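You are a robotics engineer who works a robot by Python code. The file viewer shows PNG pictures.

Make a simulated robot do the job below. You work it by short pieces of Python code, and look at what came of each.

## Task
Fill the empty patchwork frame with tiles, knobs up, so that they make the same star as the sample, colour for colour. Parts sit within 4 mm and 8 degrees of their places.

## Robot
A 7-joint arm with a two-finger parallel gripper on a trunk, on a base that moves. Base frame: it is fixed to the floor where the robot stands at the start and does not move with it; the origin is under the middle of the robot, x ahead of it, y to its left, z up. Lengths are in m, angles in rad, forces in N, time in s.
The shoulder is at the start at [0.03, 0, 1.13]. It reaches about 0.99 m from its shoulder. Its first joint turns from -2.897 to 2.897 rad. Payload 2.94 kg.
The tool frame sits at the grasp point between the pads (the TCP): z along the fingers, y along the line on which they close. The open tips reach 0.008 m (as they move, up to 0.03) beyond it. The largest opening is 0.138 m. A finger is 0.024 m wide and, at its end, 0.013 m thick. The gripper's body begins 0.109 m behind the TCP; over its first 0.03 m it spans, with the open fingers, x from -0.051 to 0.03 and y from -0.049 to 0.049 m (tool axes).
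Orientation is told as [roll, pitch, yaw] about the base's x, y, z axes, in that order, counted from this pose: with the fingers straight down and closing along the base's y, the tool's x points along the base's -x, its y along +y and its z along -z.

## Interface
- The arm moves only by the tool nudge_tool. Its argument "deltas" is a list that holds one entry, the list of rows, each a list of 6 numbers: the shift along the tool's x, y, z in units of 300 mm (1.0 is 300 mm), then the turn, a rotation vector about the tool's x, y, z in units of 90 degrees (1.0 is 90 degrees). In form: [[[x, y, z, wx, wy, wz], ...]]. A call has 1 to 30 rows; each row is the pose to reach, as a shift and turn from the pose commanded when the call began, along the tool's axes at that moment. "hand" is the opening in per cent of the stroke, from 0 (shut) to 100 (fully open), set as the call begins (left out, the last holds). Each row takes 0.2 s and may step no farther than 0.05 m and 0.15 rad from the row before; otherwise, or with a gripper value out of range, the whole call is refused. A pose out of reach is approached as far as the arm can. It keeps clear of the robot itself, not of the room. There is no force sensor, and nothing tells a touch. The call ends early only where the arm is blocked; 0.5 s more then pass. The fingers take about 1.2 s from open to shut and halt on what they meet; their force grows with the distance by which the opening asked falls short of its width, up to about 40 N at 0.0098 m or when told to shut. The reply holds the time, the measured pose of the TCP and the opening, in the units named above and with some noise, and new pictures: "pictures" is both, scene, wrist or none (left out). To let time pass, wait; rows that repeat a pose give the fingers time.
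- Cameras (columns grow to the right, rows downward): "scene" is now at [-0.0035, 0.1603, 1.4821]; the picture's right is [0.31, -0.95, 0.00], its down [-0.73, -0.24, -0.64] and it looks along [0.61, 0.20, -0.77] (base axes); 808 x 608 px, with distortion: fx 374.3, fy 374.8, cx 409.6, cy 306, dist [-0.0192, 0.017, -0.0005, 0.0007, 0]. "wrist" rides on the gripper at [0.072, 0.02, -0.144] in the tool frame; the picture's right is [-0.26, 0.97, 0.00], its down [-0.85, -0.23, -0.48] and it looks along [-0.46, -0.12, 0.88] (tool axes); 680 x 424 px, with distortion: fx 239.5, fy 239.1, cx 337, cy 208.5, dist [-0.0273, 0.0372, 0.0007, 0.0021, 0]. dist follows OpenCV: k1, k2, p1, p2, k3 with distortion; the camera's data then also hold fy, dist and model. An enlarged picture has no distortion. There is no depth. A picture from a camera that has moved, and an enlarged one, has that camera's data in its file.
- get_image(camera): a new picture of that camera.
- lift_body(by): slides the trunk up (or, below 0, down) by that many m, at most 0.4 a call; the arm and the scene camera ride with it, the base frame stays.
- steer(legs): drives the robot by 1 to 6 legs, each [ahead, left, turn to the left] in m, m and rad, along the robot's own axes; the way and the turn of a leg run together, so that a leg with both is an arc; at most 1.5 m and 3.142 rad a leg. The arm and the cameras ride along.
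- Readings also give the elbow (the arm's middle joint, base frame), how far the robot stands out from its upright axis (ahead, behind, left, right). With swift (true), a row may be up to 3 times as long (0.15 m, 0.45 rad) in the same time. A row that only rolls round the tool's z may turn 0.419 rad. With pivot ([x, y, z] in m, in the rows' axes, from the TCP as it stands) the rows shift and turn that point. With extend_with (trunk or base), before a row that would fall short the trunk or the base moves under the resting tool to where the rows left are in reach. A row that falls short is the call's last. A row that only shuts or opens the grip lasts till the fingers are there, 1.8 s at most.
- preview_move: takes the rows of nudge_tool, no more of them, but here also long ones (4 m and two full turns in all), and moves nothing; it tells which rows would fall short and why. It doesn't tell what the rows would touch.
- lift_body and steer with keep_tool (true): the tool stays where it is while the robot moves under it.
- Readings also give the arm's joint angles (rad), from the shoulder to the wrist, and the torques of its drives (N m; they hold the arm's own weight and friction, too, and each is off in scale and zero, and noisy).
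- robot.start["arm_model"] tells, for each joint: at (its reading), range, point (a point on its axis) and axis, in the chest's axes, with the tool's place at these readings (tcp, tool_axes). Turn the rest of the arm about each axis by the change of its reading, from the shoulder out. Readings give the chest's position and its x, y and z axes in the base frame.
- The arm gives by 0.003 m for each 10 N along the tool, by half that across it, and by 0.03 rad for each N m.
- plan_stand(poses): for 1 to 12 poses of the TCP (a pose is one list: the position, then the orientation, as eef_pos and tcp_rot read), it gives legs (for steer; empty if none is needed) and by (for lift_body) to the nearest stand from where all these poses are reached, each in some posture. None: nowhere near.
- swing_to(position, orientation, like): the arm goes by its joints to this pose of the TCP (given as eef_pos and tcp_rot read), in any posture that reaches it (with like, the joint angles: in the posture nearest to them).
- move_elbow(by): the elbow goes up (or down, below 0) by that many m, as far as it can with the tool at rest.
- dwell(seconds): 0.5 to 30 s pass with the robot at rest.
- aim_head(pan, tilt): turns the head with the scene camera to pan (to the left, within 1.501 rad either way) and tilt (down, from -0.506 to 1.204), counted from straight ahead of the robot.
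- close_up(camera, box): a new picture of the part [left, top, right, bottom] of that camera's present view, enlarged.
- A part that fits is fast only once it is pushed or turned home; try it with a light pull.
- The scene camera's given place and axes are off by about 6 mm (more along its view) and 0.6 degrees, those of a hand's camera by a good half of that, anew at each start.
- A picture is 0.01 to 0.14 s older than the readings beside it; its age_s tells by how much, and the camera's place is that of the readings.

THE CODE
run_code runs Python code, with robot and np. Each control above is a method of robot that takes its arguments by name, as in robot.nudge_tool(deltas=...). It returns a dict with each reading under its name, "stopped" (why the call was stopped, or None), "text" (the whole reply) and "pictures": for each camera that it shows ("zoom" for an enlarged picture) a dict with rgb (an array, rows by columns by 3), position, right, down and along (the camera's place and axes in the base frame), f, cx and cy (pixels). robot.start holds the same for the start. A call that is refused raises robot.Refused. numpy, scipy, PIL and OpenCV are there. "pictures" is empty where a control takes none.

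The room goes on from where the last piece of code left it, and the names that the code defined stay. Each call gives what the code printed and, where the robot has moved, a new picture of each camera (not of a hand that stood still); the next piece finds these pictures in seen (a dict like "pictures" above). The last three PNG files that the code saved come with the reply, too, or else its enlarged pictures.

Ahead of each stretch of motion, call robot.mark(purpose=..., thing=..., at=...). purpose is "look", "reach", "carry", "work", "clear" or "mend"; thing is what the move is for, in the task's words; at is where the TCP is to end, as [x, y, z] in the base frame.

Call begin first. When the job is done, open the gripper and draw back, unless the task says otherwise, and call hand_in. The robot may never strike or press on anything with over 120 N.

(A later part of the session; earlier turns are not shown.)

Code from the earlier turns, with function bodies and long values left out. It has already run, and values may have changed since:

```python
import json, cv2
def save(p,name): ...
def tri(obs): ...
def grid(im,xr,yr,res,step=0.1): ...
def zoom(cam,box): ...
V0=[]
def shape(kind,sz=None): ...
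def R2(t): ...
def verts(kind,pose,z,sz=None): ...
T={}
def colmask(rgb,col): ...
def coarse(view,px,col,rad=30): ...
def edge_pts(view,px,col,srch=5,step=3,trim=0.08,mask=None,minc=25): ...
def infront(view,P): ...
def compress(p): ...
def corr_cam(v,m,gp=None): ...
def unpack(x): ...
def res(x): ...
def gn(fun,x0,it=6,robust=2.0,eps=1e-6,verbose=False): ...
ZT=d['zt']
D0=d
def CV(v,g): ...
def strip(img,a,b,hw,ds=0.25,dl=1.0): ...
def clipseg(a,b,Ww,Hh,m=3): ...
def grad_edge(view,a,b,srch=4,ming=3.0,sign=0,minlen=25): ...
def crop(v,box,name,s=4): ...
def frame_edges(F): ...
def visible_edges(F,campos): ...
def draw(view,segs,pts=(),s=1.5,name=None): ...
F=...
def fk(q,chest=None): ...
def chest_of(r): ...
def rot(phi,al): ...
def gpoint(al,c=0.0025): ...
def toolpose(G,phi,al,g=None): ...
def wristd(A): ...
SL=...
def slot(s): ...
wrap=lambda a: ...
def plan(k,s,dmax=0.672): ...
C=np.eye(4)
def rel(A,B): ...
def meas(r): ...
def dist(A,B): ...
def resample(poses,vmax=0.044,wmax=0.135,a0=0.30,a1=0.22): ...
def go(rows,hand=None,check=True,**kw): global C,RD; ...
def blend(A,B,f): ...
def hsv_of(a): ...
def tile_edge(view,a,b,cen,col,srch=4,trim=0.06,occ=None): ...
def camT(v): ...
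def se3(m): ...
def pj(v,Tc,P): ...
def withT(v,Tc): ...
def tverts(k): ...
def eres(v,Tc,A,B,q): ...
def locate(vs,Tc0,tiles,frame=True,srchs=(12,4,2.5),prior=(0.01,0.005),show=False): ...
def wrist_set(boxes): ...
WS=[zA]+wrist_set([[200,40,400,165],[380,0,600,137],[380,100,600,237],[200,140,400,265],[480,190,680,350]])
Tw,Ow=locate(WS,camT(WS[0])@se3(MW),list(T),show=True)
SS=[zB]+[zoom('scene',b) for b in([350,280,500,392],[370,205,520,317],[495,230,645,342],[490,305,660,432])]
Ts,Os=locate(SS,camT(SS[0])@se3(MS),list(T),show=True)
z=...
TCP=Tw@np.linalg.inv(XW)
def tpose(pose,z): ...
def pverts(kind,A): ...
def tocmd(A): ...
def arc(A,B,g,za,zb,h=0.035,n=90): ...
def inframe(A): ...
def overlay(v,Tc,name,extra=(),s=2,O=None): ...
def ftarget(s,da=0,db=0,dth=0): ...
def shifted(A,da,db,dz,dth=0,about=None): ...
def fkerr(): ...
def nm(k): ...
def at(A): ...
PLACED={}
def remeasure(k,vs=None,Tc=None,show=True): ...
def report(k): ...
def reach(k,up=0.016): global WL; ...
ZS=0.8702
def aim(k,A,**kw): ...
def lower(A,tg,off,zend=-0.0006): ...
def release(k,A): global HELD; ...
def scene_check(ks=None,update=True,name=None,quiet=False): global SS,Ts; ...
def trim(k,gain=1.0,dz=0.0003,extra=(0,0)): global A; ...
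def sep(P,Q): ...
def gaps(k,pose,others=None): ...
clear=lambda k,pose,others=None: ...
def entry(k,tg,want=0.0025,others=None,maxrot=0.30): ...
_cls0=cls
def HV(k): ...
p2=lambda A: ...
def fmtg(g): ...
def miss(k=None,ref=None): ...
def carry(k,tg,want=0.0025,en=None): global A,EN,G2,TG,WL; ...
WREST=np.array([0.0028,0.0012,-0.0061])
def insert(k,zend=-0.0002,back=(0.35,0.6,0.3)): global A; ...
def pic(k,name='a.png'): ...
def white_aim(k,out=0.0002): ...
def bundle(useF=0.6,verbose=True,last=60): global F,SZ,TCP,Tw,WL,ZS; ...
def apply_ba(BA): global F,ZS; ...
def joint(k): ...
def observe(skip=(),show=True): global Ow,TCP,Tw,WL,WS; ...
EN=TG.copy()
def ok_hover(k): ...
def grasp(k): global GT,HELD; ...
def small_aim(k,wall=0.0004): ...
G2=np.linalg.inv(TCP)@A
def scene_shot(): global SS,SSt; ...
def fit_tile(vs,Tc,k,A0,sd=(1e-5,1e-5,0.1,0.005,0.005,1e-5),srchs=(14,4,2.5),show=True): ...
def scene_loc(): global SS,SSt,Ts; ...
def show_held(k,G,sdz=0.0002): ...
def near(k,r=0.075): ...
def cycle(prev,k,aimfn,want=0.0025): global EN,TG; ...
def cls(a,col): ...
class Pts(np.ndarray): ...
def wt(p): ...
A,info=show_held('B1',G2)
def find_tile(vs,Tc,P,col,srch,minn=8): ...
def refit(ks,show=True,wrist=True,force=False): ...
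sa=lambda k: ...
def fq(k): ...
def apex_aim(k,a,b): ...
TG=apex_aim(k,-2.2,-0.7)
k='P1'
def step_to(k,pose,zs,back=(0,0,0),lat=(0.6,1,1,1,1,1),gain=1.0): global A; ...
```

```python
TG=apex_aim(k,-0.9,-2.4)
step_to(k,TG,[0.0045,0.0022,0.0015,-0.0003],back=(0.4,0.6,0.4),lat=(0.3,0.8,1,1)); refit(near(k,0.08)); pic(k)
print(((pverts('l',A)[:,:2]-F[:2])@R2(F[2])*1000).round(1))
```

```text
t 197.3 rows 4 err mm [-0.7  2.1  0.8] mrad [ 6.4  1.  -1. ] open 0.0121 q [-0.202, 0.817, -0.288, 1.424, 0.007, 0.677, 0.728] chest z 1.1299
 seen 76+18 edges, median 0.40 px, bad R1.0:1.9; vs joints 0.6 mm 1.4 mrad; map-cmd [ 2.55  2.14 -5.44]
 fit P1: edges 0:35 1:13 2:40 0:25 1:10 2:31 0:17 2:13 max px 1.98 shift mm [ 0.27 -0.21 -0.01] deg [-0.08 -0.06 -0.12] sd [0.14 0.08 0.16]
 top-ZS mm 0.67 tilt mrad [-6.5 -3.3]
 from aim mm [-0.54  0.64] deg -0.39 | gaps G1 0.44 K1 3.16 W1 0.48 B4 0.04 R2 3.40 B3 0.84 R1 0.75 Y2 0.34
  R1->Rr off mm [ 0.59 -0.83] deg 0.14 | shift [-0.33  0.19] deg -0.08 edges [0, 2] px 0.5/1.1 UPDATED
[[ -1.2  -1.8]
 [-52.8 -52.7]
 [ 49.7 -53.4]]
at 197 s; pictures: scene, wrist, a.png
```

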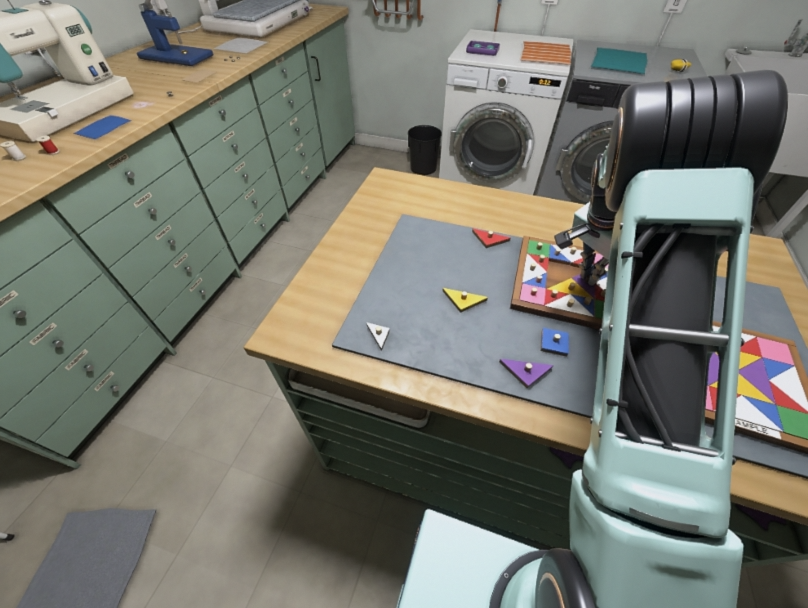

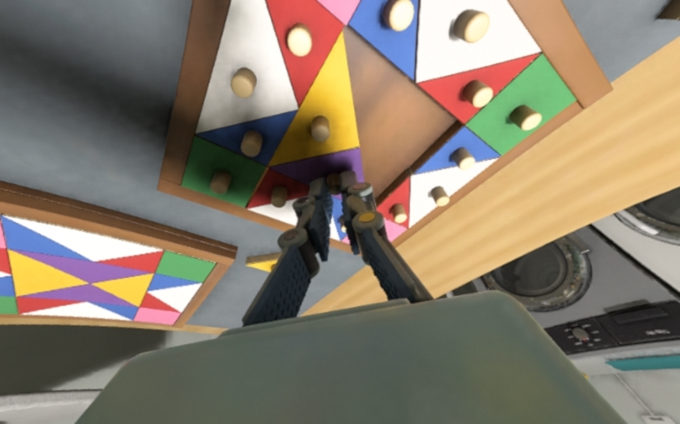

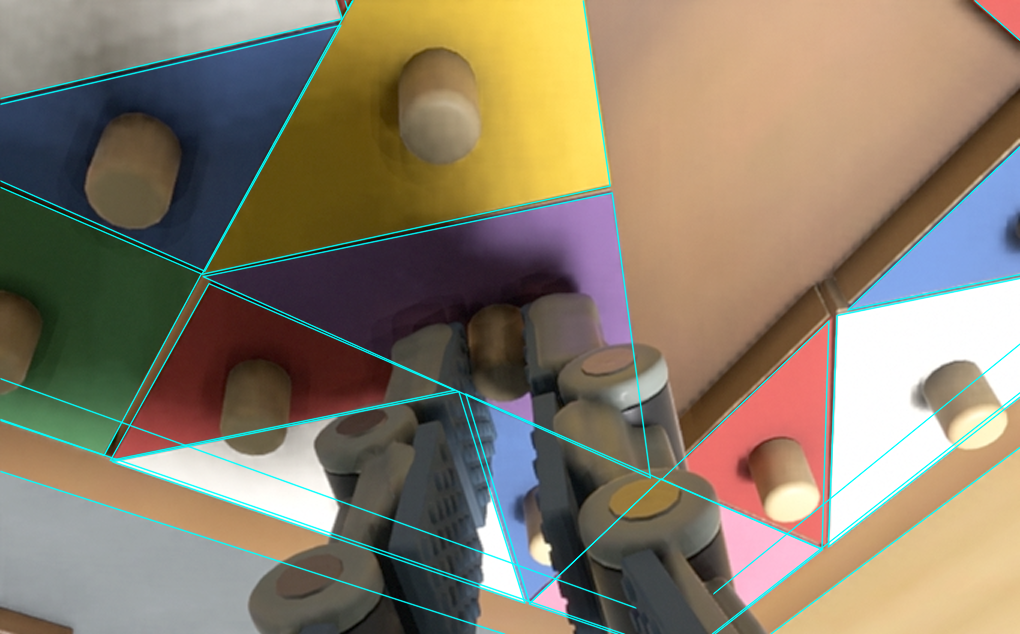

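```python
release('P1',A)
k='Y1'; reach(k); scene_loc(); refit(PLACED)
grasp(k); carry(k,apex_aim(k,1.9,-0.7),want=0.0022); refit(near(k,0.08)); pic(k)
```

```text
t 198.5 rows 3 err mm [0.3 1.1 1.1] mrad [ 8.   0.  -0.4] open 0.0203 q [-0.202, 0.792, -0.29, 1.415, 0.005, 0.709, 0.723] chest z 1.1299
 held  P1->Pr off mm [-1.44 -1.01] deg -0.39
t 200.9 rows 10 err mm [ 0.2 -0.  -0.3] mrad [0.  2.9 0. ] open 0.0203 q [-0.363, 0.653, 0.04, 1.648, -0.066, 0.744, 0.265] chest z 1.1299
   fk-cmd [-0.63 -2.81 -1.36] [-0.4  4.9 -2.6] [0.82, -19.27, 0.43, -6.09, 0.09, -0.29, 0.01]
 seen 41+7 edges, median 0.31 px, bad BQ.0:1.7 BQ.0:1.6; vs joints 0.5 mm 2.4 mrad; map-cmd [ 2.58  0.17 -7.97]
  G2->fl off mm [0.6  0.46] deg -0.08 | shift [-0.13 -0.51] deg 0.03 edges [1, 3] px 0.5/1.2
  B4->Br off mm [ 1.01 -1.12] deg 0.12 | shift [ 0.02 -0.62] deg 0.19 edges [0, 2] px 0.1/0.1 UPDATED
  R1->Rr off mm [ 0.72 -0.43] deg -0.12 | shift [0.14 0.4 ] deg -0.27 edges [0, 2] px 0.1/0.2 UPDATED
  P1->Pr off mm [-1.44 -1.01] deg -0.39 | shift [-0.43 -0.57] deg -0.28 edges [0, 1] px 0.3/0.6
t 201.8 rows 3 err mm [-0.5  0.3 -0.2] mrad [ 0.3  2.  -1. ] open 0.0203 q [-0.367, 0.681, 0.038, 1.646, -0.068, 0.716, 0.269] chest z 1.1299
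t 202.6 rows 1 err mm [-0.8  0.2 -0.1] mrad [ 0.3  2.  -1. ] open 0.0117 q [-0.367, 0.679, 0.038, 1.646, -0.068, 0.716, 0.269] chest z 1.1299
 seen 25+5 edges, median 0.34 px, bad G1.0:2.9 BQ.0:2.2; vs joints 0.7 mm 0.5 mrad; map-cmd [ 2.96  1.88 -6.94]
 fit Y1: edges 0:38 1:19 2:30 0:27 1:18 2:34 max px 0.12 shift mm [-0.14  0.5   0.  ] deg [ 0.   -0.    0.04] sd [0.04 0.09 0.01]
 in hand mm [ 3.19 -0.34 33.55] wanted [ 2.37  0.   33.03]
 aim gaps G2 2.85 K1 1.28 W2 0.27 B4 2.00 R2 -0.15 B1 0.88 R4 2.63 Y2 3.06 P1 2.95 | entry [-2.2  0.7] -0.4 room 2.06
t 205.2 rows 11 err mm [1.4 0.7 1.6] mrad [-0.1  3.4  2.1] open 0.0117 q [0.04, 0.997, 0.038, 0.958, -0.016, 1.089, -0.157] chest z 1.1299
 seen 81+13 edges, median 0.40 px, bad R1.2:2.4 R1.0:1.8 R1.0:1.9 R1.2:2.0 B2.2:2.3 B4.2:2.5 R4.0:1.6; vs joints 0.4 mm 2.0 mrad; map-cmd [ 3.61  0.2  -5.62]
 fit Y1: edges 0:11 1:29 2:93 0:8 1:24 2:73 1:38 2:38 max px 0.51 shift mm [-0.1  -0.06  0.11] deg [ 0.06 -0.02  0.02] sd [0.08 0.06 0.12]
 top-ZS mm 16.19 tilt mrad [ 4.5 -2.2]
 from aim mm [ 0.27 -0.99] deg 0.16 | gaps G2 3.20 K1 1.84 W2 2.19 B4 1.66 R2 1.78 B1 2.61 R4 3.00 Y2 1.60 P1 1.48
  B4->Br off mm [ 1.01 -1.12] deg 0.12 | shift [-0.62  0.1 ] deg 0.13 edges [0] px 0.8/1.0
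  R4->Rl off mm [0.33 0.55] deg -0.22 | shift [-0.3   0.06] deg 0.36 edges [0, 2] px 0.2/1.1 UPDATED
at 205 s; pictures: scene, wrist, a.png
```

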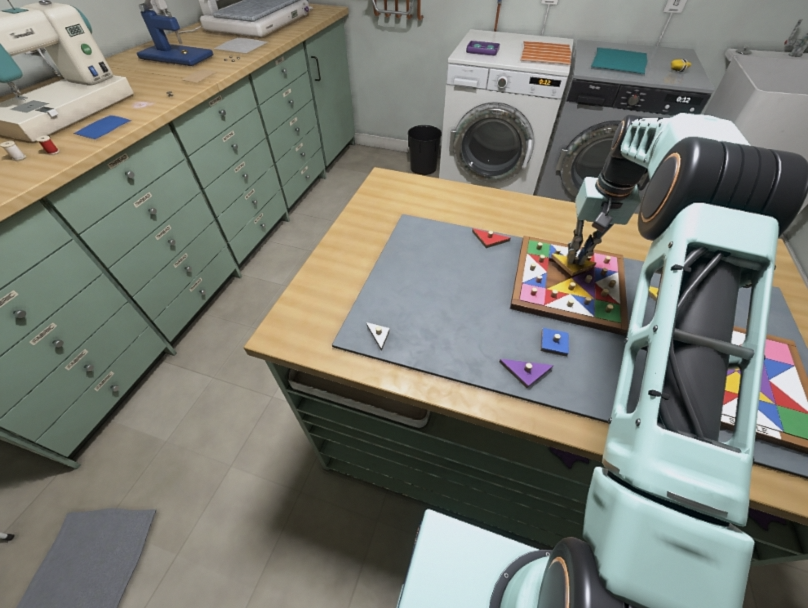

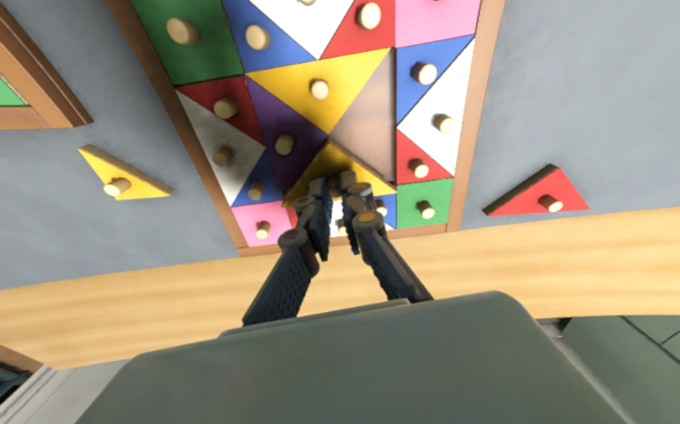

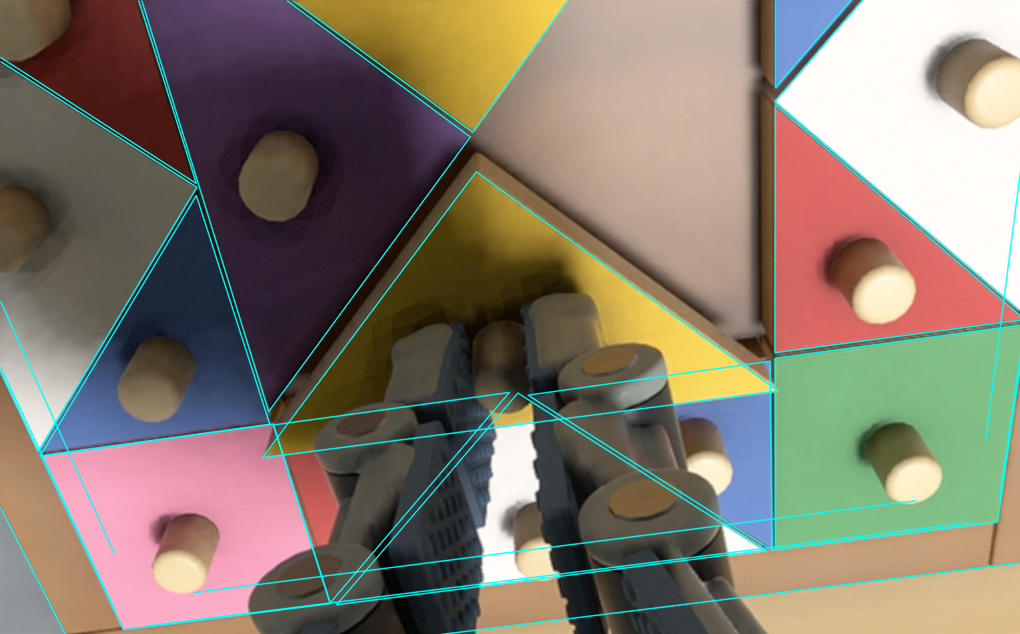

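```python
ok_hover(k)
step_to(k,EN,[0.0150,0.0132,0.0112,0.0090,0.0075],back=(0.4,0.7,0.4))
assert A[2,3]-ZS<0.0092 and np.linalg.norm(A[:2,2])<0.015
TG=apex_aim(k,2.1,-0.8)
step_to(k,TG,[0.0045,0.0022,0.0015,-0.0003],back=(0.4,0.6,0.4),lat=(0.3,0.8,1,1)); refit(near(k,0.08)); pic(k)
print(((pverts('l',A)[:,:2]-F[:2])@R2(F[2])*1000).round(1))
```

```text
t 206.6 rows 5 err mm [-0.9  0.9  0.9] mrad [-1.8 -2.9  2.2] open 0.0117 q [0.035, 0.993, 0.035, 0.991, -0.019, 1.049, -0.15] chest z 1.1299
 seen 79+11 edges, median 0.31 px, bad R1.2:2.4 R1.2:2.1 W2.2:3.7 B1.0:4.0 B2.2:2.3 B2.2:2.2 Y2.2:1.6; vs joints 0.8 mm 2.9 mrad; map-cmd [ 2.9   1.13 -6.36]
 fit Y1: edges 0:10 1:32 2:96 1:27 2:74 1:38 2:36 max px 0.51 shift mm [0.02 0.1  0.05] deg [0.05 0.02 0.07] sd [0.08 0.07 0.13]
 top-ZS mm 7.05 tilt mrad [-5.9  0.7]
 from aim mm [-0.16  0.34] deg 0.20 | gaps G2 2.51 K1 2.28 W2 2.63 B4 3.01 R2 2.21 B1 3.07 R4 1.82 Y2 2.22 P1 2.10
t 207.6 rows 4 err mm [-0.3 -0.5  1.2] mrad [-1.5 -2.1 -0.7] open 0.0117 q [0.038, 1.018, 0.037, 0.962, -0.017, 1.061, -0.155] chest z 1.1299
 seen 85+11 edges, median 0.38 px, bad R1.2:2.4 R1.0:2.0 R1.2:2.2 B1.0:1.8 B1.0:1.5 B2.2:2.3 B2.2:2.2 B4.2:2.6 B4.2:2.6; vs joints 0.6 mm 2.2 mrad; map-cmd [ 2.81  0.44 -5.39]
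 fit Y1: edges 1:38 2:98 1:29 2:73 1:38 2:39 max px 0.52 shift mm [0.04 0.08 0.04] deg [0.01 0.01 0.03] sd [0.1  0.11 0.14]
 top-ZS mm 0.58 tilt mrad [ 1.1 -0.5]
 from aim mm [-0.34 -0.64] deg -0.21 | gaps G2 3.66 K1 0.48 W2 0.41 B4 1.20 R2 -0.01 B1 0.84 R4 3.61 Y2 2.73 P1 2.42
  B4->Br off mm [ 0.32 -1.06] deg -0.05 | shift [-0.69  0.06] deg -0.17 edges [0, 2] px 0.5/1.1 UPDATED
  B1->Bf off mm [0.87 0.61] deg 0.29 | shift [-0.36  0.09] deg 0.03 edges [0, 2] px 0.4/0.7 UPDATED
[[  1.8  -1.3]
 [ 52.8 -52.8]
 [ 53.2  49.8]]
at 208 s; pictures: scene, wrist, a.png
```

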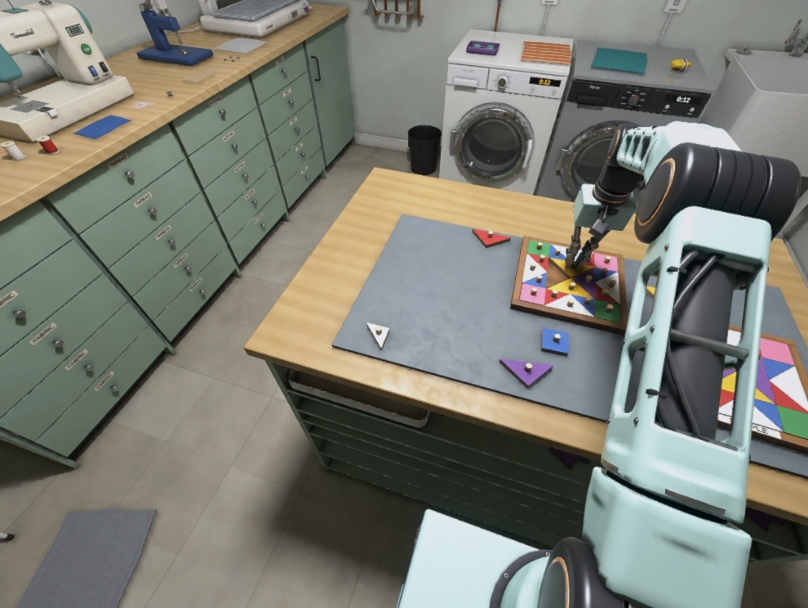

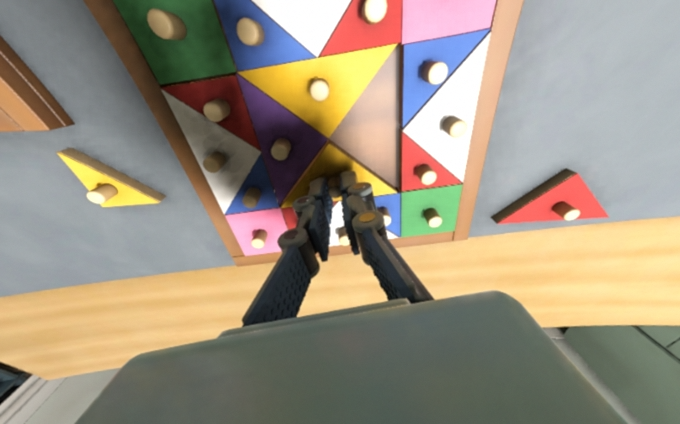

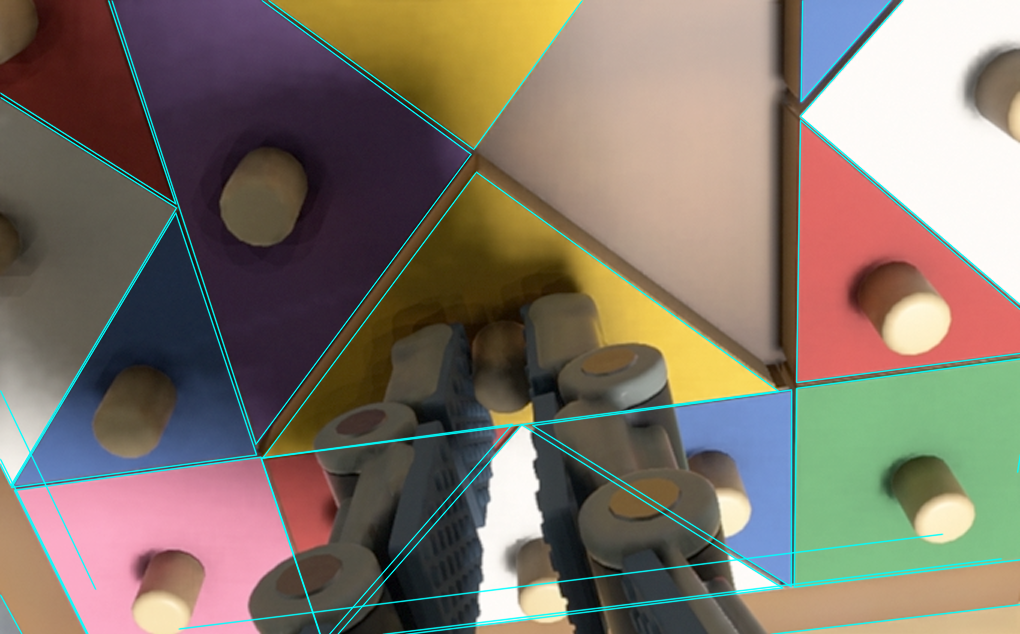

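```python
release('Y1',A)
k='P2'; reach(k); scene_loc(); refit(PLACED)
cand=[(a,b) for a in np.arange(-1,1.01,0.1) for b in np.arange(-1,2.01,0.1)]
ab=max(cand,key=lambda x:clear(k,apex_aim(k,*x))); en=apex_aim(k,*ab); print(np.round(ab,1),fmtg(gaps(k,en)))
grasp(k); carry(k,apex_aim(k,0,0.4),en=en); refit(near(k,0.08)); pic(k)
```

```text
t 208.9 rows 3 err mm [-0.2 -0.   0.6] mrad [-1.5 -2.1 -0.7] open 0.0202 q [0.038, 1.002, 0.037, 0.946, -0.016, 1.093, -0.155] chest z 1.1299
 held  Y1->Yf off mm [ 1.01 -1.44] deg -0.21
t 211.6 rows 11 err mm [-0.5 -1.7 -0.7] mrad [-1.3 -0.5  1.3] open 0.0202 q [-0.257, 0.351, -0.129, 2.183, 0.073, 0.613, 0.682] chest z 1.1299
   fk-cmd [-0.71 -0.72  0.46] [-2.7  0.8  1.7] [1.03, -13.46, -0.57, -5.03, 0.02, -0.13, 0.0]
 seen 10+5 edges, median 0.25 px, bad ; vs joints 1.1 mm 0.9 mrad; map-cmd [ 2.4   1.41 -7.08]
  G2->fl off mm [0.6  0.46] deg -0.08 | shift [ 0.02 -0.59] deg 0.02 edges [1, 3] px 0.5/1.2
  B4->Br off mm [ 0.32 -1.06] deg -0.05 | shift [0.5 0. ] deg 0.14 edges [2] px 0.1/0.1
  R1->Rr off mm [ 0.94 -0.58] deg -0.17 | shift [ 0.22 -0.15] deg -0.04 edges [0, 2] px 0.1/0.1 UPDATED
  R4->Rl off mm [0.94 0.35] deg -0.60 | shift [ 0.61 -0.21] deg -0.38 edges [0, 2] px 0.2/0.3 UPDATED
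  P1->Pr off mm [-1.44 -1.01] deg -0.39 | shift [-0.   -0.47] deg 0.17 edges [1] px 0.1/0.1
[ 0.4 -0.1] K2 1.86 G2 2.25 W3 2.37 B1 2.01 R4 1.90 R3 2.31 B2 2.48 Y2 2.43 P1 2.31 Y1 1.82
t 212.5 rows 3 err mm [0.5 0.4 1.7] mrad [-1.3 -0.5  1.3] open 0.0202 q [-0.25, 0.384, -0.124, 2.189, 0.082, 0.574, 0.672] chest z 1.1299
t 213.3 rows 1 err mm [0.8 0.4 1.6] mrad [-1.3 -0.5  1.3] open 0.0114 q [-0.25, 0.384, -0.124, 2.189, 0.082, 0.572, 0.672] chest z 1.1299
 seen 4+3 edges, median 0.08 px, bad ; vs joints 0.7 mm 0.3 mrad; map-cmd [ 2.77  0.4  -5.66]
 fit P2: edges 1:71 2:86 1:60 2:62 max px 0.10 shift mm [-0.42 -1.27 -0.  ] deg [ 0.    0.   -0.17] sd [0.04 0.09 0.01]
 in hand mm [ 0.68 -0.56 33.49] wanted [ 0.  0. 32.]
 aim gaps K2 1.46 G2 2.22 W3 1.87 B1 2.41 R4 1.41 R3 1.91 B2 1.98 Y2 2.50 P1 2.38 Y1 2.46 | entry [ 0.4 -0.5] 0.0 room 1.82
t 216.7 rows 15 err mm [-0.   1.6  2. ] mrad [-2.1 -2.   0.1] open 0.0114 q [0.028, 0.969, 0.148, 1.016, -0.136, 1.162, -0.693] chest z 1.1299
 seen 83+20 edges, median 0.34 px, bad R1.0:1.9 R1.2:1.7 Y1.2:2.5 Y1.2:1.9; vs joints 0.4 mm 0.7 mrad; map-cmd [ 2.54  2.89 -5.71]
 fit P2: edges 1:72 2:35 1:60 2:26 1:22 2:12 max px 0.51 shift mm [-0.11  0.04 -0.16] deg [-0.01 -0.01 -0.01] sd [0.09 0.06 0.15]
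 top-ZS mm 15.82 tilt mrad [-1.2  1.3]
 from aim mm [-0.09  1.85] deg 0.06 | gaps K2 1.75 G2 1.93 W3 0.52 B1 2.11 R4 -0.00 R3 2.20 B2 0.64 Y2 3.70 P1 3.58 Y1 3.17
  B1->Bf off mm [1.25 0.62] deg 0.09 | shift [0.38 0.01] deg -0.19 edges [0, 2] px 0.4/1.3 UPDATED
  R4->Rl off mm [0.53 0.4 ] deg -0.72 | shift [-0.41  0.05] deg -0.12 edges [0, 2] px 0.4/0.5 UPDATED
  P1->Pr off mm [-1.44 -1.01] deg -0.39 | shift [-0.21  0.03] deg 0.54 edges [1, 2] px 0.1/3.1
  Y1->Yf off mm [ 1.12 -1.74] deg -0.60 | shift [ 0.1 -0.3] deg -0.39 edges [0, 1, 2] px 0.4/1.3 UPDATED
at 217 s; pictures: scene, wrist, a.png
```

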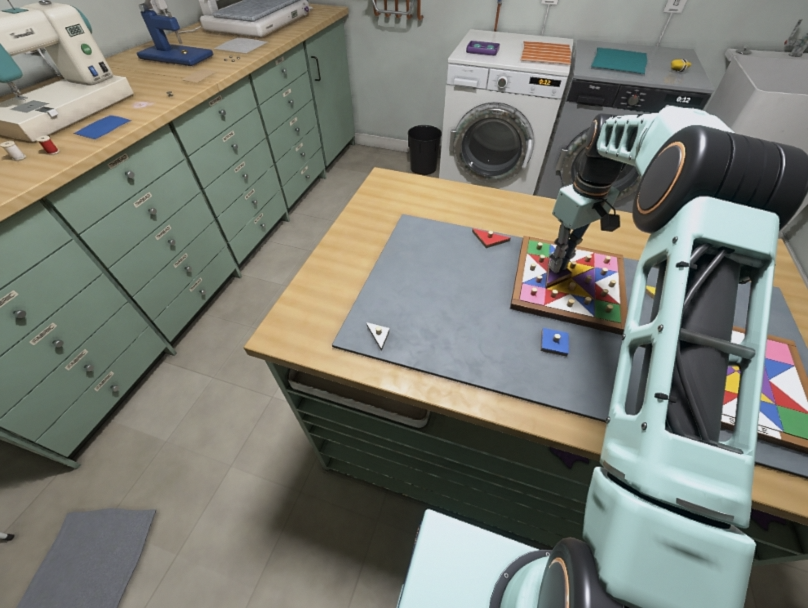

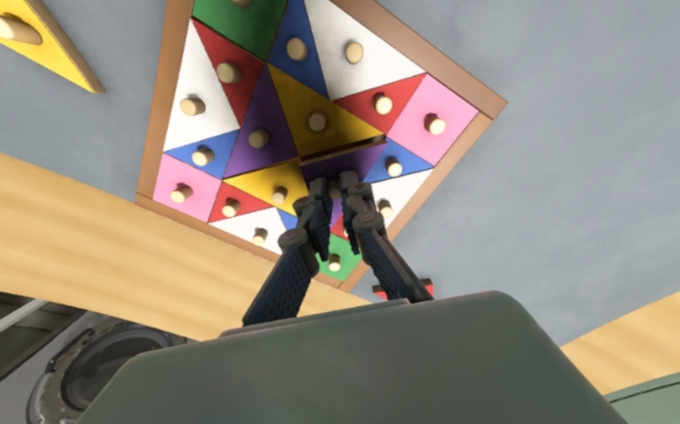

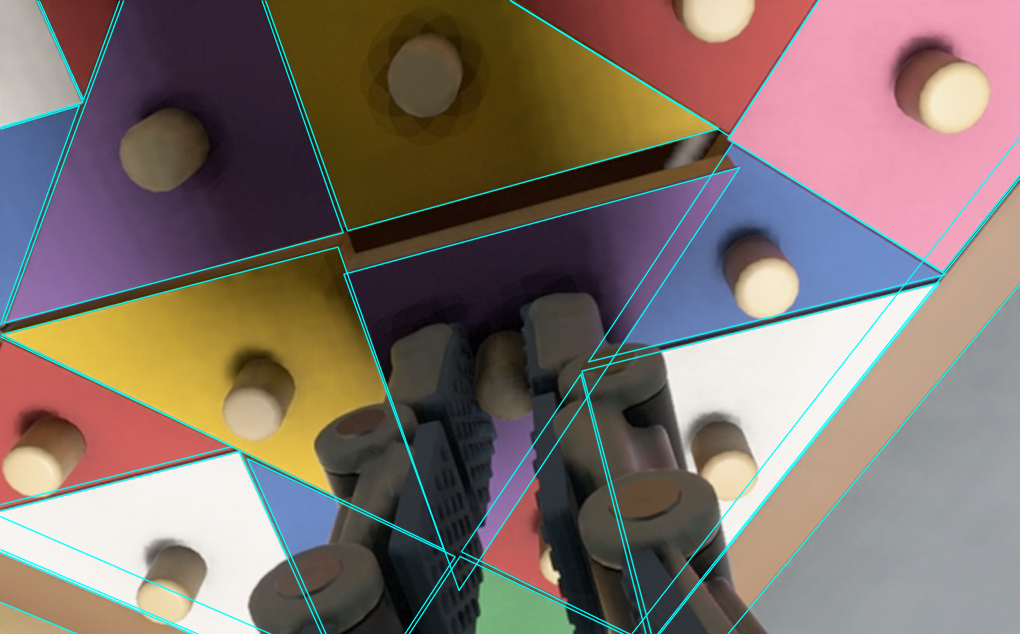

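```python
ab=max(cand,key=lambda x:clear(k,apex_aim(k,*x))); EN=apex_aim(k,*ab); print(np.round(ab,1),fmtg(gaps(k,EN)))
ok_hover(k)
step_to(k,EN,[0.0152,0.0140,0.0125,0.0105,0.0088,0.0078],back=(0.4,0.6,0.4)); pic(k)
```

```text
[ 0.5 -0.1] K2 1.96 G2 2.25 W3 2.37 B1 2.34 R4 1.91 R3 2.41 B2 2.48 Y2 2.50 P1 2.38 Y1 1.87
t 218.1 rows 6 err mm [1.1 2.2 0.6] mrad [-2.8 -2.4  1.2] open 0.0114 q [0.031, 0.979, 0.148, 1.021, -0.138, 1.148, -0.693] chest z 1.1299
 seen 81+19 edges, median 0.32 px, bad R1.0:2.1 R1.2:2.0 B1.0:2.3 B2.0:1.5; vs joints 0.6 mm 0.7 mrad; map-cmd [ 2.54  1.93 -5.77]
 fit P2: edges 1:61 2:34 1:49 2:25 1:22 2:13 max px 0.37 shift mm [ 0.17  0.02 -0.14] deg [-0.01 -0.01  0.08] sd [0.09 0.06 0.15]
 top-ZS mm 7.79 tilt mrad [-0.5  1.5]
 from aim mm [-0.04  0.08] deg 0.07 | gaps K2 1.90 G2 2.12 W3 2.29 B1 2.40 R4 1.78 R3 2.35 B2 2.41 Y2 2.55 P1 2.43 Y1 1.93
at 218 s; pictures: scene, wrist, a.png
```

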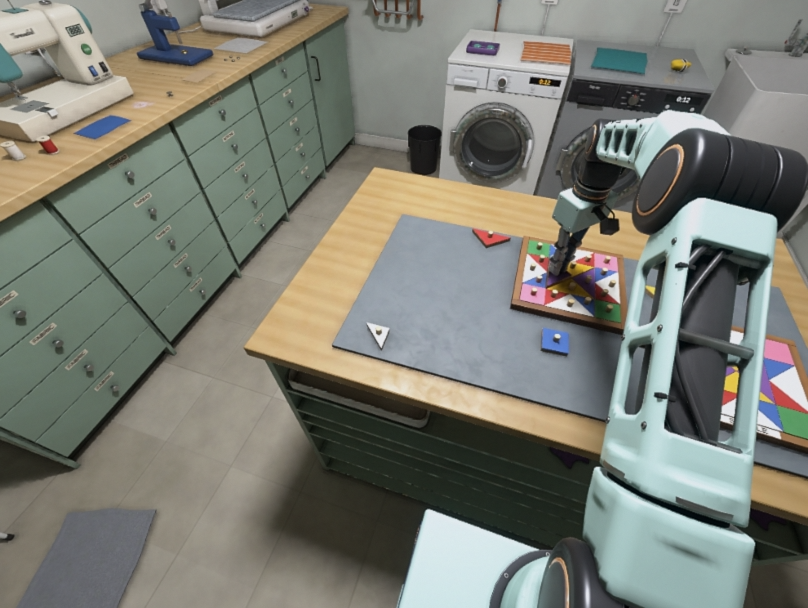

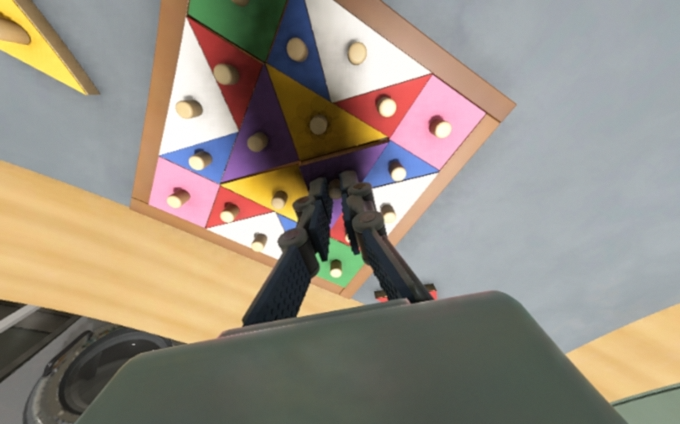

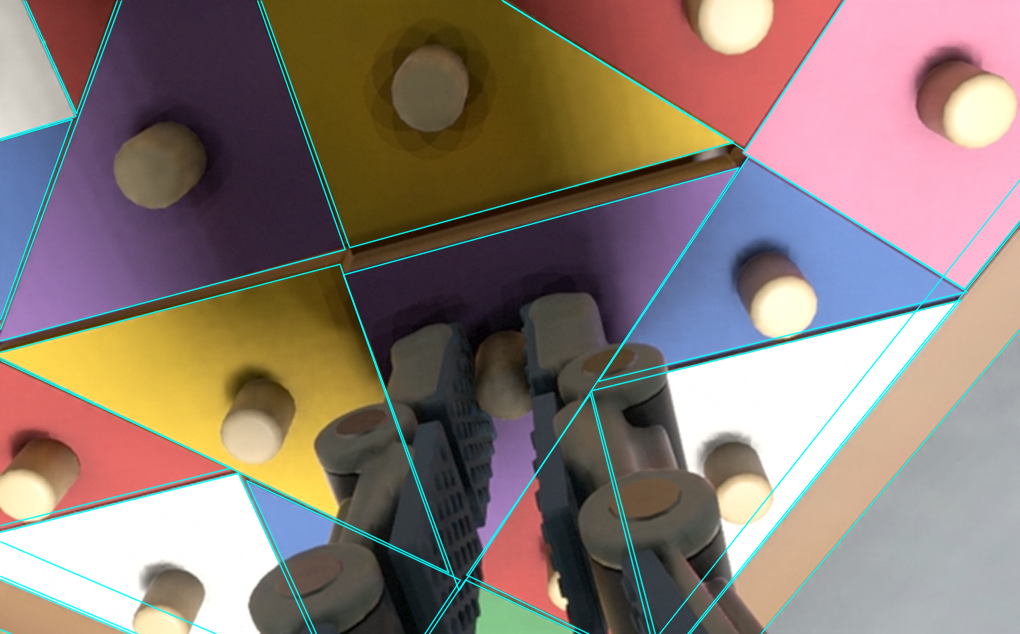

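```python
TG=apex_aim(k,0.2,0.3)
step_to(k,TG,[0.0045,0.0015,-0.0005],back=(0.3,0.4,0.2),lat=(0.5,1,1)); pic(k)
```

```text
t 218.9 rows 3 err mm [0.5 0.6 1.3] mrad [2.9 0.6 3.3] open 0.0114 q [0.037, 0.991, 0.152, 1.019, -0.133, 1.138, -0.7] chest z 1.1299
 seen 76+19 edges, median 0.32 px, bad R1.0:2.1 R1.2:2.0 B1.0:2.4; vs joints 0.2 mm 1.2 mrad; map-cmd [ 3.05  1.19 -5.31]
 fit P2: edges 1:73 2:37 1:59 2:26 1:22 2:15 max px 0.53 shift mm [-0.    0.01 -0.01] deg [-0.    0.01 -0.03] sd [0.09 0.06 0.15]
 top-ZS mm 0.18 tilt mrad [ 3.1 -6.7]
 from aim mm [ 0.03 -0.21] deg 0.01 | gaps K2 1.69 G2 2.06 W3 2.18 B1 2.61 R4 1.72 R3 2.14 B2 2.29 Y2 2.44 P1 2.33 Y1 2.19
at 219 s; pictures: scene, wrist, a.png
```

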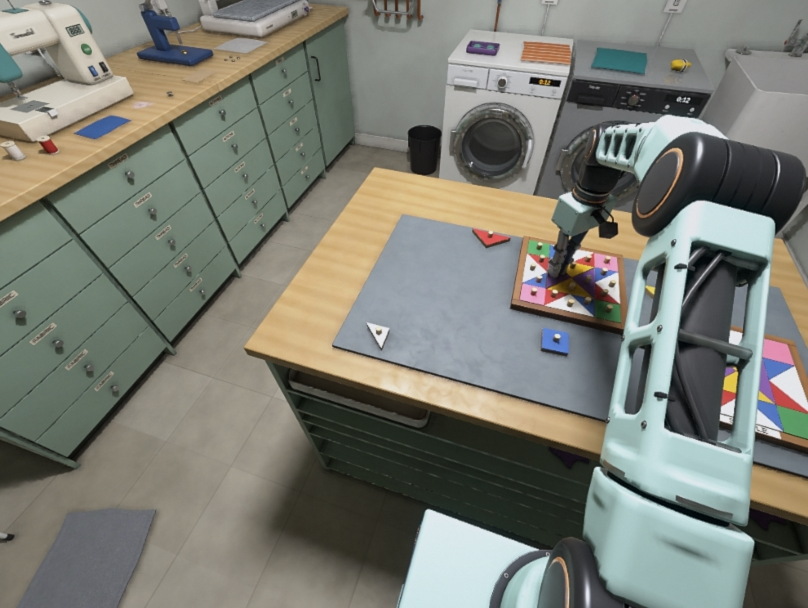

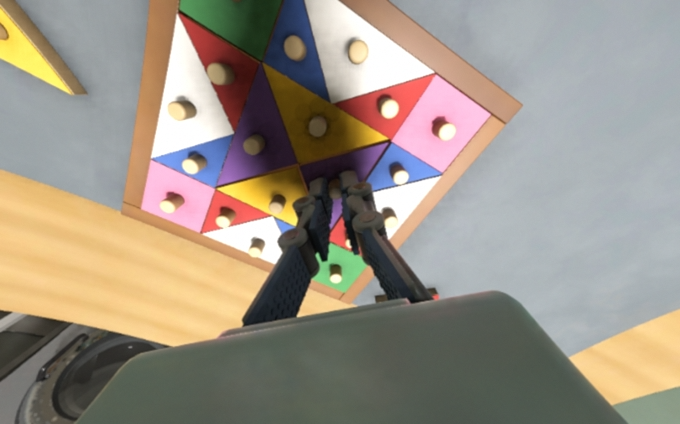

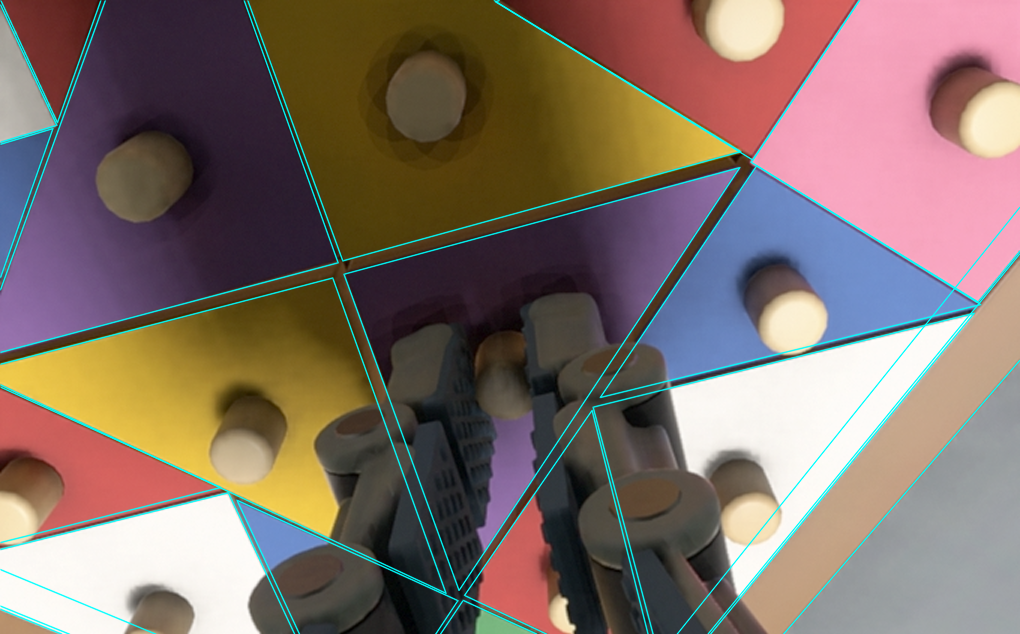

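```python
release('P2',A)
B=toolpose([0.63,0.27,1.07],np.radians(20),0,g=np.zeros(3)); dense=[]
for s in np.linspace(0,1,60):
    M=blend(C,B,s*s); M[2,3]=C[2,3]+(B[2,3]-C[2,3])*(1-(1-s)**2); dense.append(M)
rows=resample(dense)
robot.mark(purpose='clear',thing='patchwork frame',at=at(B))
go(rows[:2]) if False else None
print(np.array([R_[:3,3] for R_ in rows]).round(3))
```

```text
t 220.1 rows 3 err mm [ 0.5 -0.2  0.2] mrad [ 1.8 -1.   3.3] open 0.0201 q [0.037, 0.97, 0.152, 1.014, -0.131, 1.164, -0.7] chest z 1.1299
 held  P2->Pl off mm [ 0.23 -0.66] deg 0.01
[[0.812 0.364 0.94 ]
 [0.807 0.361 0.972]
 [0.79  0.353 1.01 ]
 [0.763 0.338 1.037]
 [0.729 0.321 1.055]
 [0.693 0.302 1.065]
 [0.66  0.285 1.069]
 [0.639 0.274 1.07 ]
 [0.63  0.27  1.07 ]]
at 220 s; pictures: scene, wrist
```

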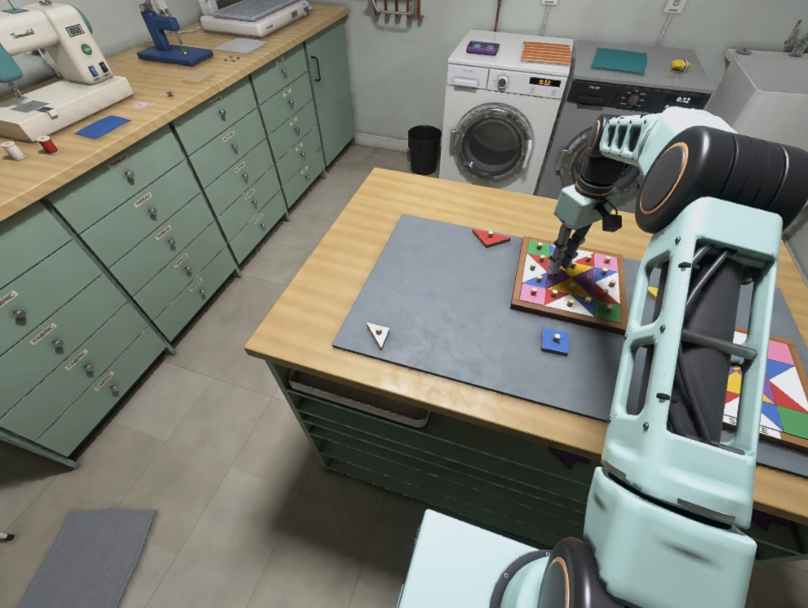

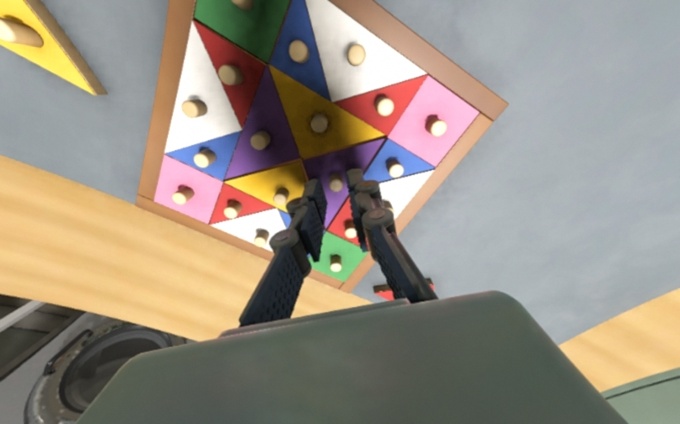

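```python
go(rows,hand=100)
scene_loc(); observe()
zf_=zoom('scene',[495,225,645,338]); save(zf_,'a.png')
c=pj(dict(f=239.5,cx=337,cy=208.5),Tw,np.r_[F[:2],ZS]); zw_=zoom('wrist',[c[0]-130,c[1]-81,c[0]+130,c[1]+81]); save(zw_,'b.png')
worst=0
for kk in PLACED:
    A_,info=fit_tile([(WS+[zw_],Tw),(SS[:1],Ts)],None,kk,tpose(T[kk]['pose'],ZS),sd=(.01,.01,.02,.001,.001,.001),srchs=(5,3),show=False)
    c_,a,b,t=SL[PLACED[kk]]; q=inframe(A_); e=(q[:2]-np.array([a,b])*0.052)*1000; dth=wrap(q[2]-np.radians(t))
    if T[kk]['kind']=='q': dth=(dth+np.pi/4)%(np.pi/2)-np.pi/4
    worst=max(worst,np.linalg.norm(e))
    print(f"{kk} {PLACED[kk]} want {c_}: off {np.linalg.norm(e):.1f} mm, {np.degrees(dth):.1f} deg, height {1000*(A_[2,3]-ZS):.1f} mm, tilt {np.degrees(np.linalg.norm(A_[:2,2])):.1f} deg, edges {info['edges']}")
print('worst',worst)
for kk in('Ws','RL','BQ','Ys'):
    A_,info=fit_tile([(WS,Tw),(SS,Ts)],None,kk,tpose(D0['t'][kk],ZT),sd=(1e-5,1e-5,.05,.003,.003,1e-5),srchs=(8,3),show=False)
    print(kk,None if A_ is None else (info['m'][3:5]*1000).round(1))
```

```text
t 222.4 rows 9 err mm [-1.2 -1.9  0.5] mrad [-0.7  1.9  0.9] open 0.1377 q [0.113, 0.262, 0.038, 1.77, -0.012, 1.112, -0.251] chest z 1.1299
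 seen 77+10 edges, median 0.26 px, bad ; vs joints 1.2 mm 2.0 mrad; map-cmd [ 1.61  0.1  -4.94]
K2 nl want K: off 0.4 mm, -0.1 deg, height -0.2 mm, tilt 0.2 deg, edges [0, 1, 2, 3]
G1 nr want G: off 1.0 mm, 0.2 deg, height 0.2 mm, tilt 0.0 deg, edges [0, 1, 2, 3]
G2 fl want G: off 0.5 mm, 0.2 deg, height 0.7 mm, tilt 0.1 deg, edges [0, 1, 2, 3]
K1 fr want K: off 1.4 mm, 0.0 deg, height -0.1 mm, tilt 0.1 deg, edges [0, 1, 2, 3]
W3 Wl want W: off 1.3 mm, 0.0 deg, height 0.0 mm, tilt 0.2 deg, edges [0, 1, 2]
W2 Wf want W: off 1.1 mm, 0.0 deg, height 0.1 mm, tilt 0.2 deg, edges [0, 1, 2]
W1 Wr want W: off 1.3 mm, -0.0 deg, height 0.0 mm, tilt 0.1 deg, edges [0, 1, 2]
W4 Wn want W: off 0.7 mm, -0.0 deg, height -0.3 mm, tilt 0.1 deg, edges [0, 1, 2]
B4 Br want B: off 2.0 mm, 0.2 deg, height 0.1 mm, tilt 0.2 deg, edges [0, 2]
R2 Rf want R: off 1.9 mm, -0.0 deg, height -0.2 mm, tilt 0.2 deg, edges [0, 2]
B3 Bn want B: off 0.9 mm, 0.1 deg, height 0.1 mm, tilt 0.1 deg, edges [0, 2]
R1 Rr want R: off 0.8 mm, -0.2 deg, height 0.4 mm, tilt 0.1 deg, edges [0, 2]
B1 Bf want B: off 1.5 mm, -0.0 deg, height -0.2 mm, tilt 0.2 deg, edges [0, 2]
R4 Rl want R: off 1.4 mm, -0.4 deg, height -0.1 mm, tilt 0.3 deg, edges [0, 2]
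R3 Rn want R: off 1.5 mm, 0.0 deg, height 0.1 mm, tilt 0.2 deg, edges [0, 2]
B2 Bl want B: off 1.8 mm, -0.1 deg, height 0.1 mm, tilt 0.2 deg, edges [0, 2]
Y2 Yn want Y: off 1.7 mm, 0.3 deg, height -0.2 mm, tilt 0.2 deg, edges [0, 1, 2]
P1 Pr want P: off 2.9 mm, -0.3 deg, height 1.0 mm, tilt 0.9 deg, edges [0, 1, 2]
Y1 Yf want Y: off 2.0 mm, -0.6 deg, height -0.2 mm, tilt 0.4 deg, edges [0, 1, 2]
P2 Pl want P: off 0.4 mm, 0.1 deg, height -0.0 mm, tilt 0.3 deg, edges [0, 1, 2]
worst 2.9264687831078136
Ws [0. 0.]
RL [-0.2  0.4]
BQ [ 0.  -0.1]
Ys [-0.1 -0.5]
at 222 s; pictures: scene, wrist, a.png, b.png
```

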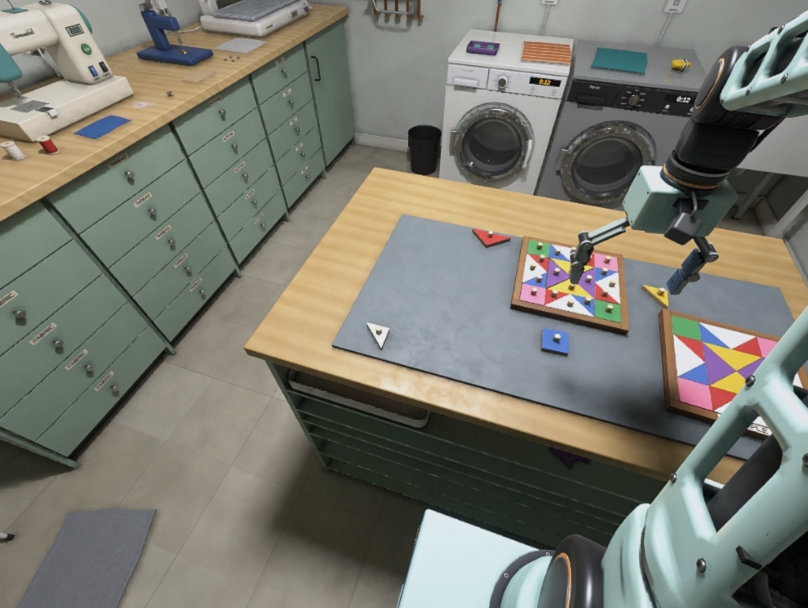

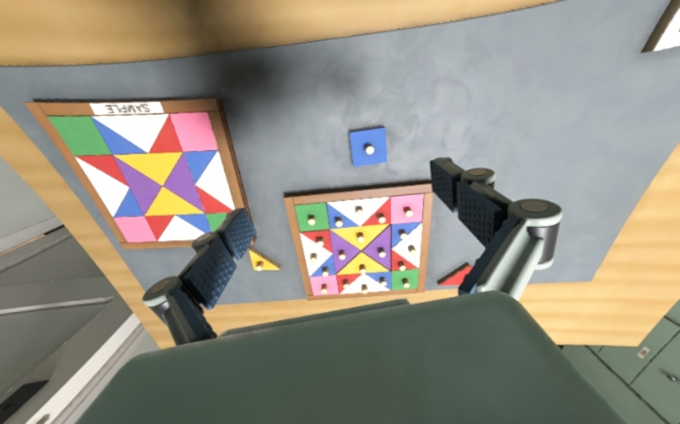

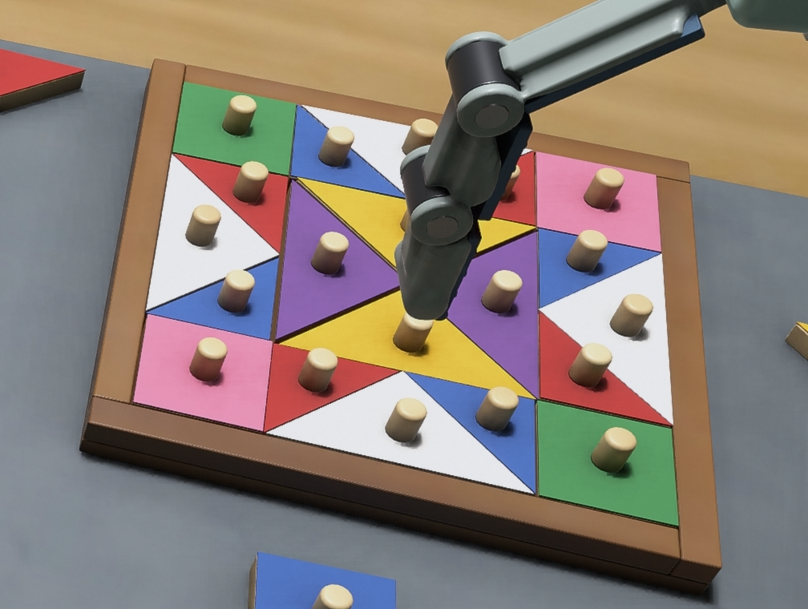

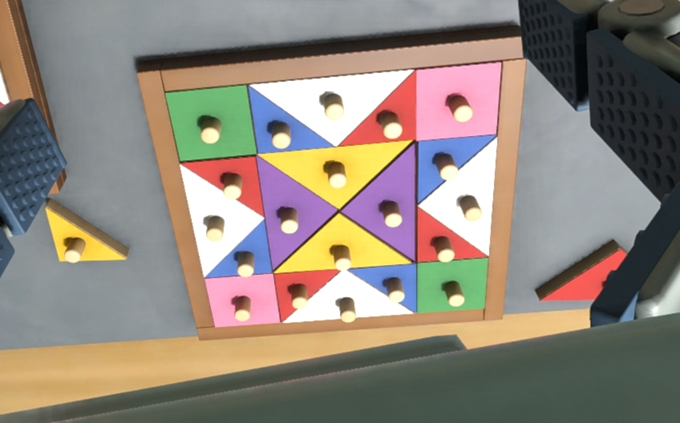

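```python
k='P1'; c3=np.r_[T[k]['pose'][:2],ZS]
c=pj(dict(f=239.5,cx=337,cy=208.5),Tw,c3); z1=zoom('wrist',[c[0]-57,c[1]-36,c[0]+57,c[1]+36]); save(z1,'a.png')
A_,info=fit_tile([([z1],Tw),(SS[:1],Ts)],None,k,tpose(T[k]['pose'],ZS),sd=(1e-5,1e-5,.02,.001,.001,1e-5),srchs=(5,3))
print('flat fit, off',((inframe(A_)[:2]-np.array([0,-2/3])*0.052)*1000).round(2),np.round(info['rr'],2))
A_,info=fit_tile([([z1],Tw),(SS[:1],Ts)],None,k,A_,sd=(.01,.01,.02,.001,.001,.001),srchs=(3,)); print('height',(A_[2,3]-ZS)*1000,A_[:2,2]*1000)
# colours: sample (start picture) against the frame
sp=np.array([(184,422),(557,474),(514,236),(354,324),(273,371),(452,395),(265,259),(431,280)],float)
sq=np.array([(-2,2),(-2,-2),(2,-2),(0,0),(-1,1),(-1,-1),(1,1),(1,-1)],float); sp[2]=(503,238)
Hm,_=cv2.findHomography(sq,sp); bad=0
def colour(px): return [c_ for c_ in 'RKPBGYW' if _cls0(px[None,None].astype(np.float32),c_)[0,0]]
for s,(c_,a,b,t) in SL.items():
    u_,v_=cv2.perspectiveTransform(np.array([[[a,b]]],float),Hm)[0,0]; cs=colour(z['rgb'][int(v_),int(u_)]) if False else colour(V0s[int(v_),int(u_)]) if False else None
zs0=V0[5]; cs0=CV(zs0,'s0'); p_=np.array([(131,411),(693,488),(612,133),(386,262),(263,334),(534,371),(252,164),(503,196)],float); Hm,_=cv2.findHomography(sq,p_)
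for s,(c_,a,b,t) in SL.items():
    u_,v_=cv2.perspectiveTransform(np.array([[[a,b]]],float),Hm)[0,0]; cs=colour(zs0['rgb'][int(v_),int(u_)])
    th=F[2]+np.radians(t); got=[]
    for d_ in(np.array([0.011,0]),np.array([-0.006,0.012]),np.array([-0.006,-0.012])):
        px=pj(zw_,Tw,np.r_[slot(s)[:2]+R2(th)@d_,ZS]); got+=colour(zw_['rgb'][int(px[1]),int(px[0])])
    print(s,'sample',cs,'frame',got,end=' | ')
```

```text
fit P1: edges 0:65 1:76 2:59 0:34 1:41 2:21 max px 2.47 shift mm [-0.    0.07  0.  ] deg [ 0.   -0.    0.38] sd [0.11 0.05 0.01]
flat fit, off [-1.43 -1.2 ] [0.45 0.22 0.37 1.17 2.47 0.48]
 fit P1: edges 0:65 1:76 2:59 0:34 1:42 2:21 max px 1.66 shift mm [-1.21 -0.13  1.07] deg [ 0.13 -0.43  0.05] sd [0.33 0.07 0.35]
height 1.0721893276711691 [-7.49827187 -2.31329851]
nl sample ['K'] frame ['K', 'K'] | fr sample ['K'] frame ['K', 'K'] | fl sample ['G'] frame ['G', 'G'] | nr sample ['G'] frame ['G', 'G'] | Wf sample ['W'] frame ['W', 'W', 'W'] | Wn sample ['W'] frame ['W', 'W', 'W'] | Wl sample ['W'] frame ['W', 'W'] | Wr sample ['W'] frame ['W', 'W'] | Bf sample ['B'] frame ['B', 'B', 'W'] | Rf sample ['R'] frame ['R', 'R'] | Rl sample ['R'] frame ['R', 'R', 'R'] | Bl sample ['B'] frame ['B', 'B', 'B'] | Rn sample ['R'] frame ['W', 'R', 'R'] | Bn sample ['B'] frame ['B', 'B', 'B'] | Rr sample ['R'] frame ['R', 'R', 'R'] | Br sample ['B'] frame ['B', 'B', 'B'] | Yf sample ['Y'] frame ['Y', 'Y', 'Y'] | Yn sample ['Y'] frame ['W', 'Y', 'Y'] | Pl sample ['P'] frame ['P', 'W', 'P'] | Pr sample ['P'] frame ['P', 'P', 'W'] |
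at 222 s; pictures: a.png
```

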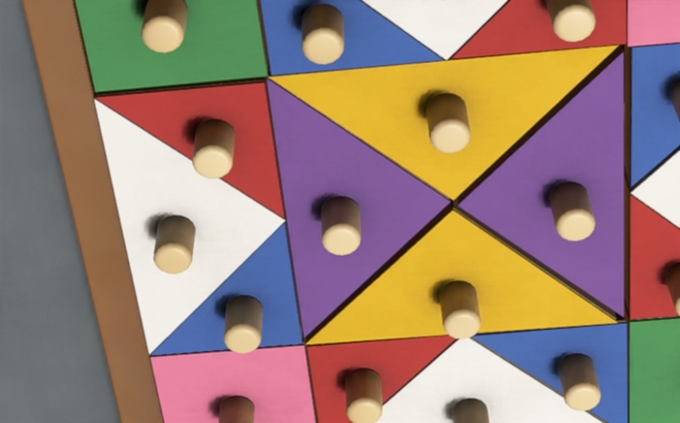

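Request:
hand_in()

```text
Handed in.
```

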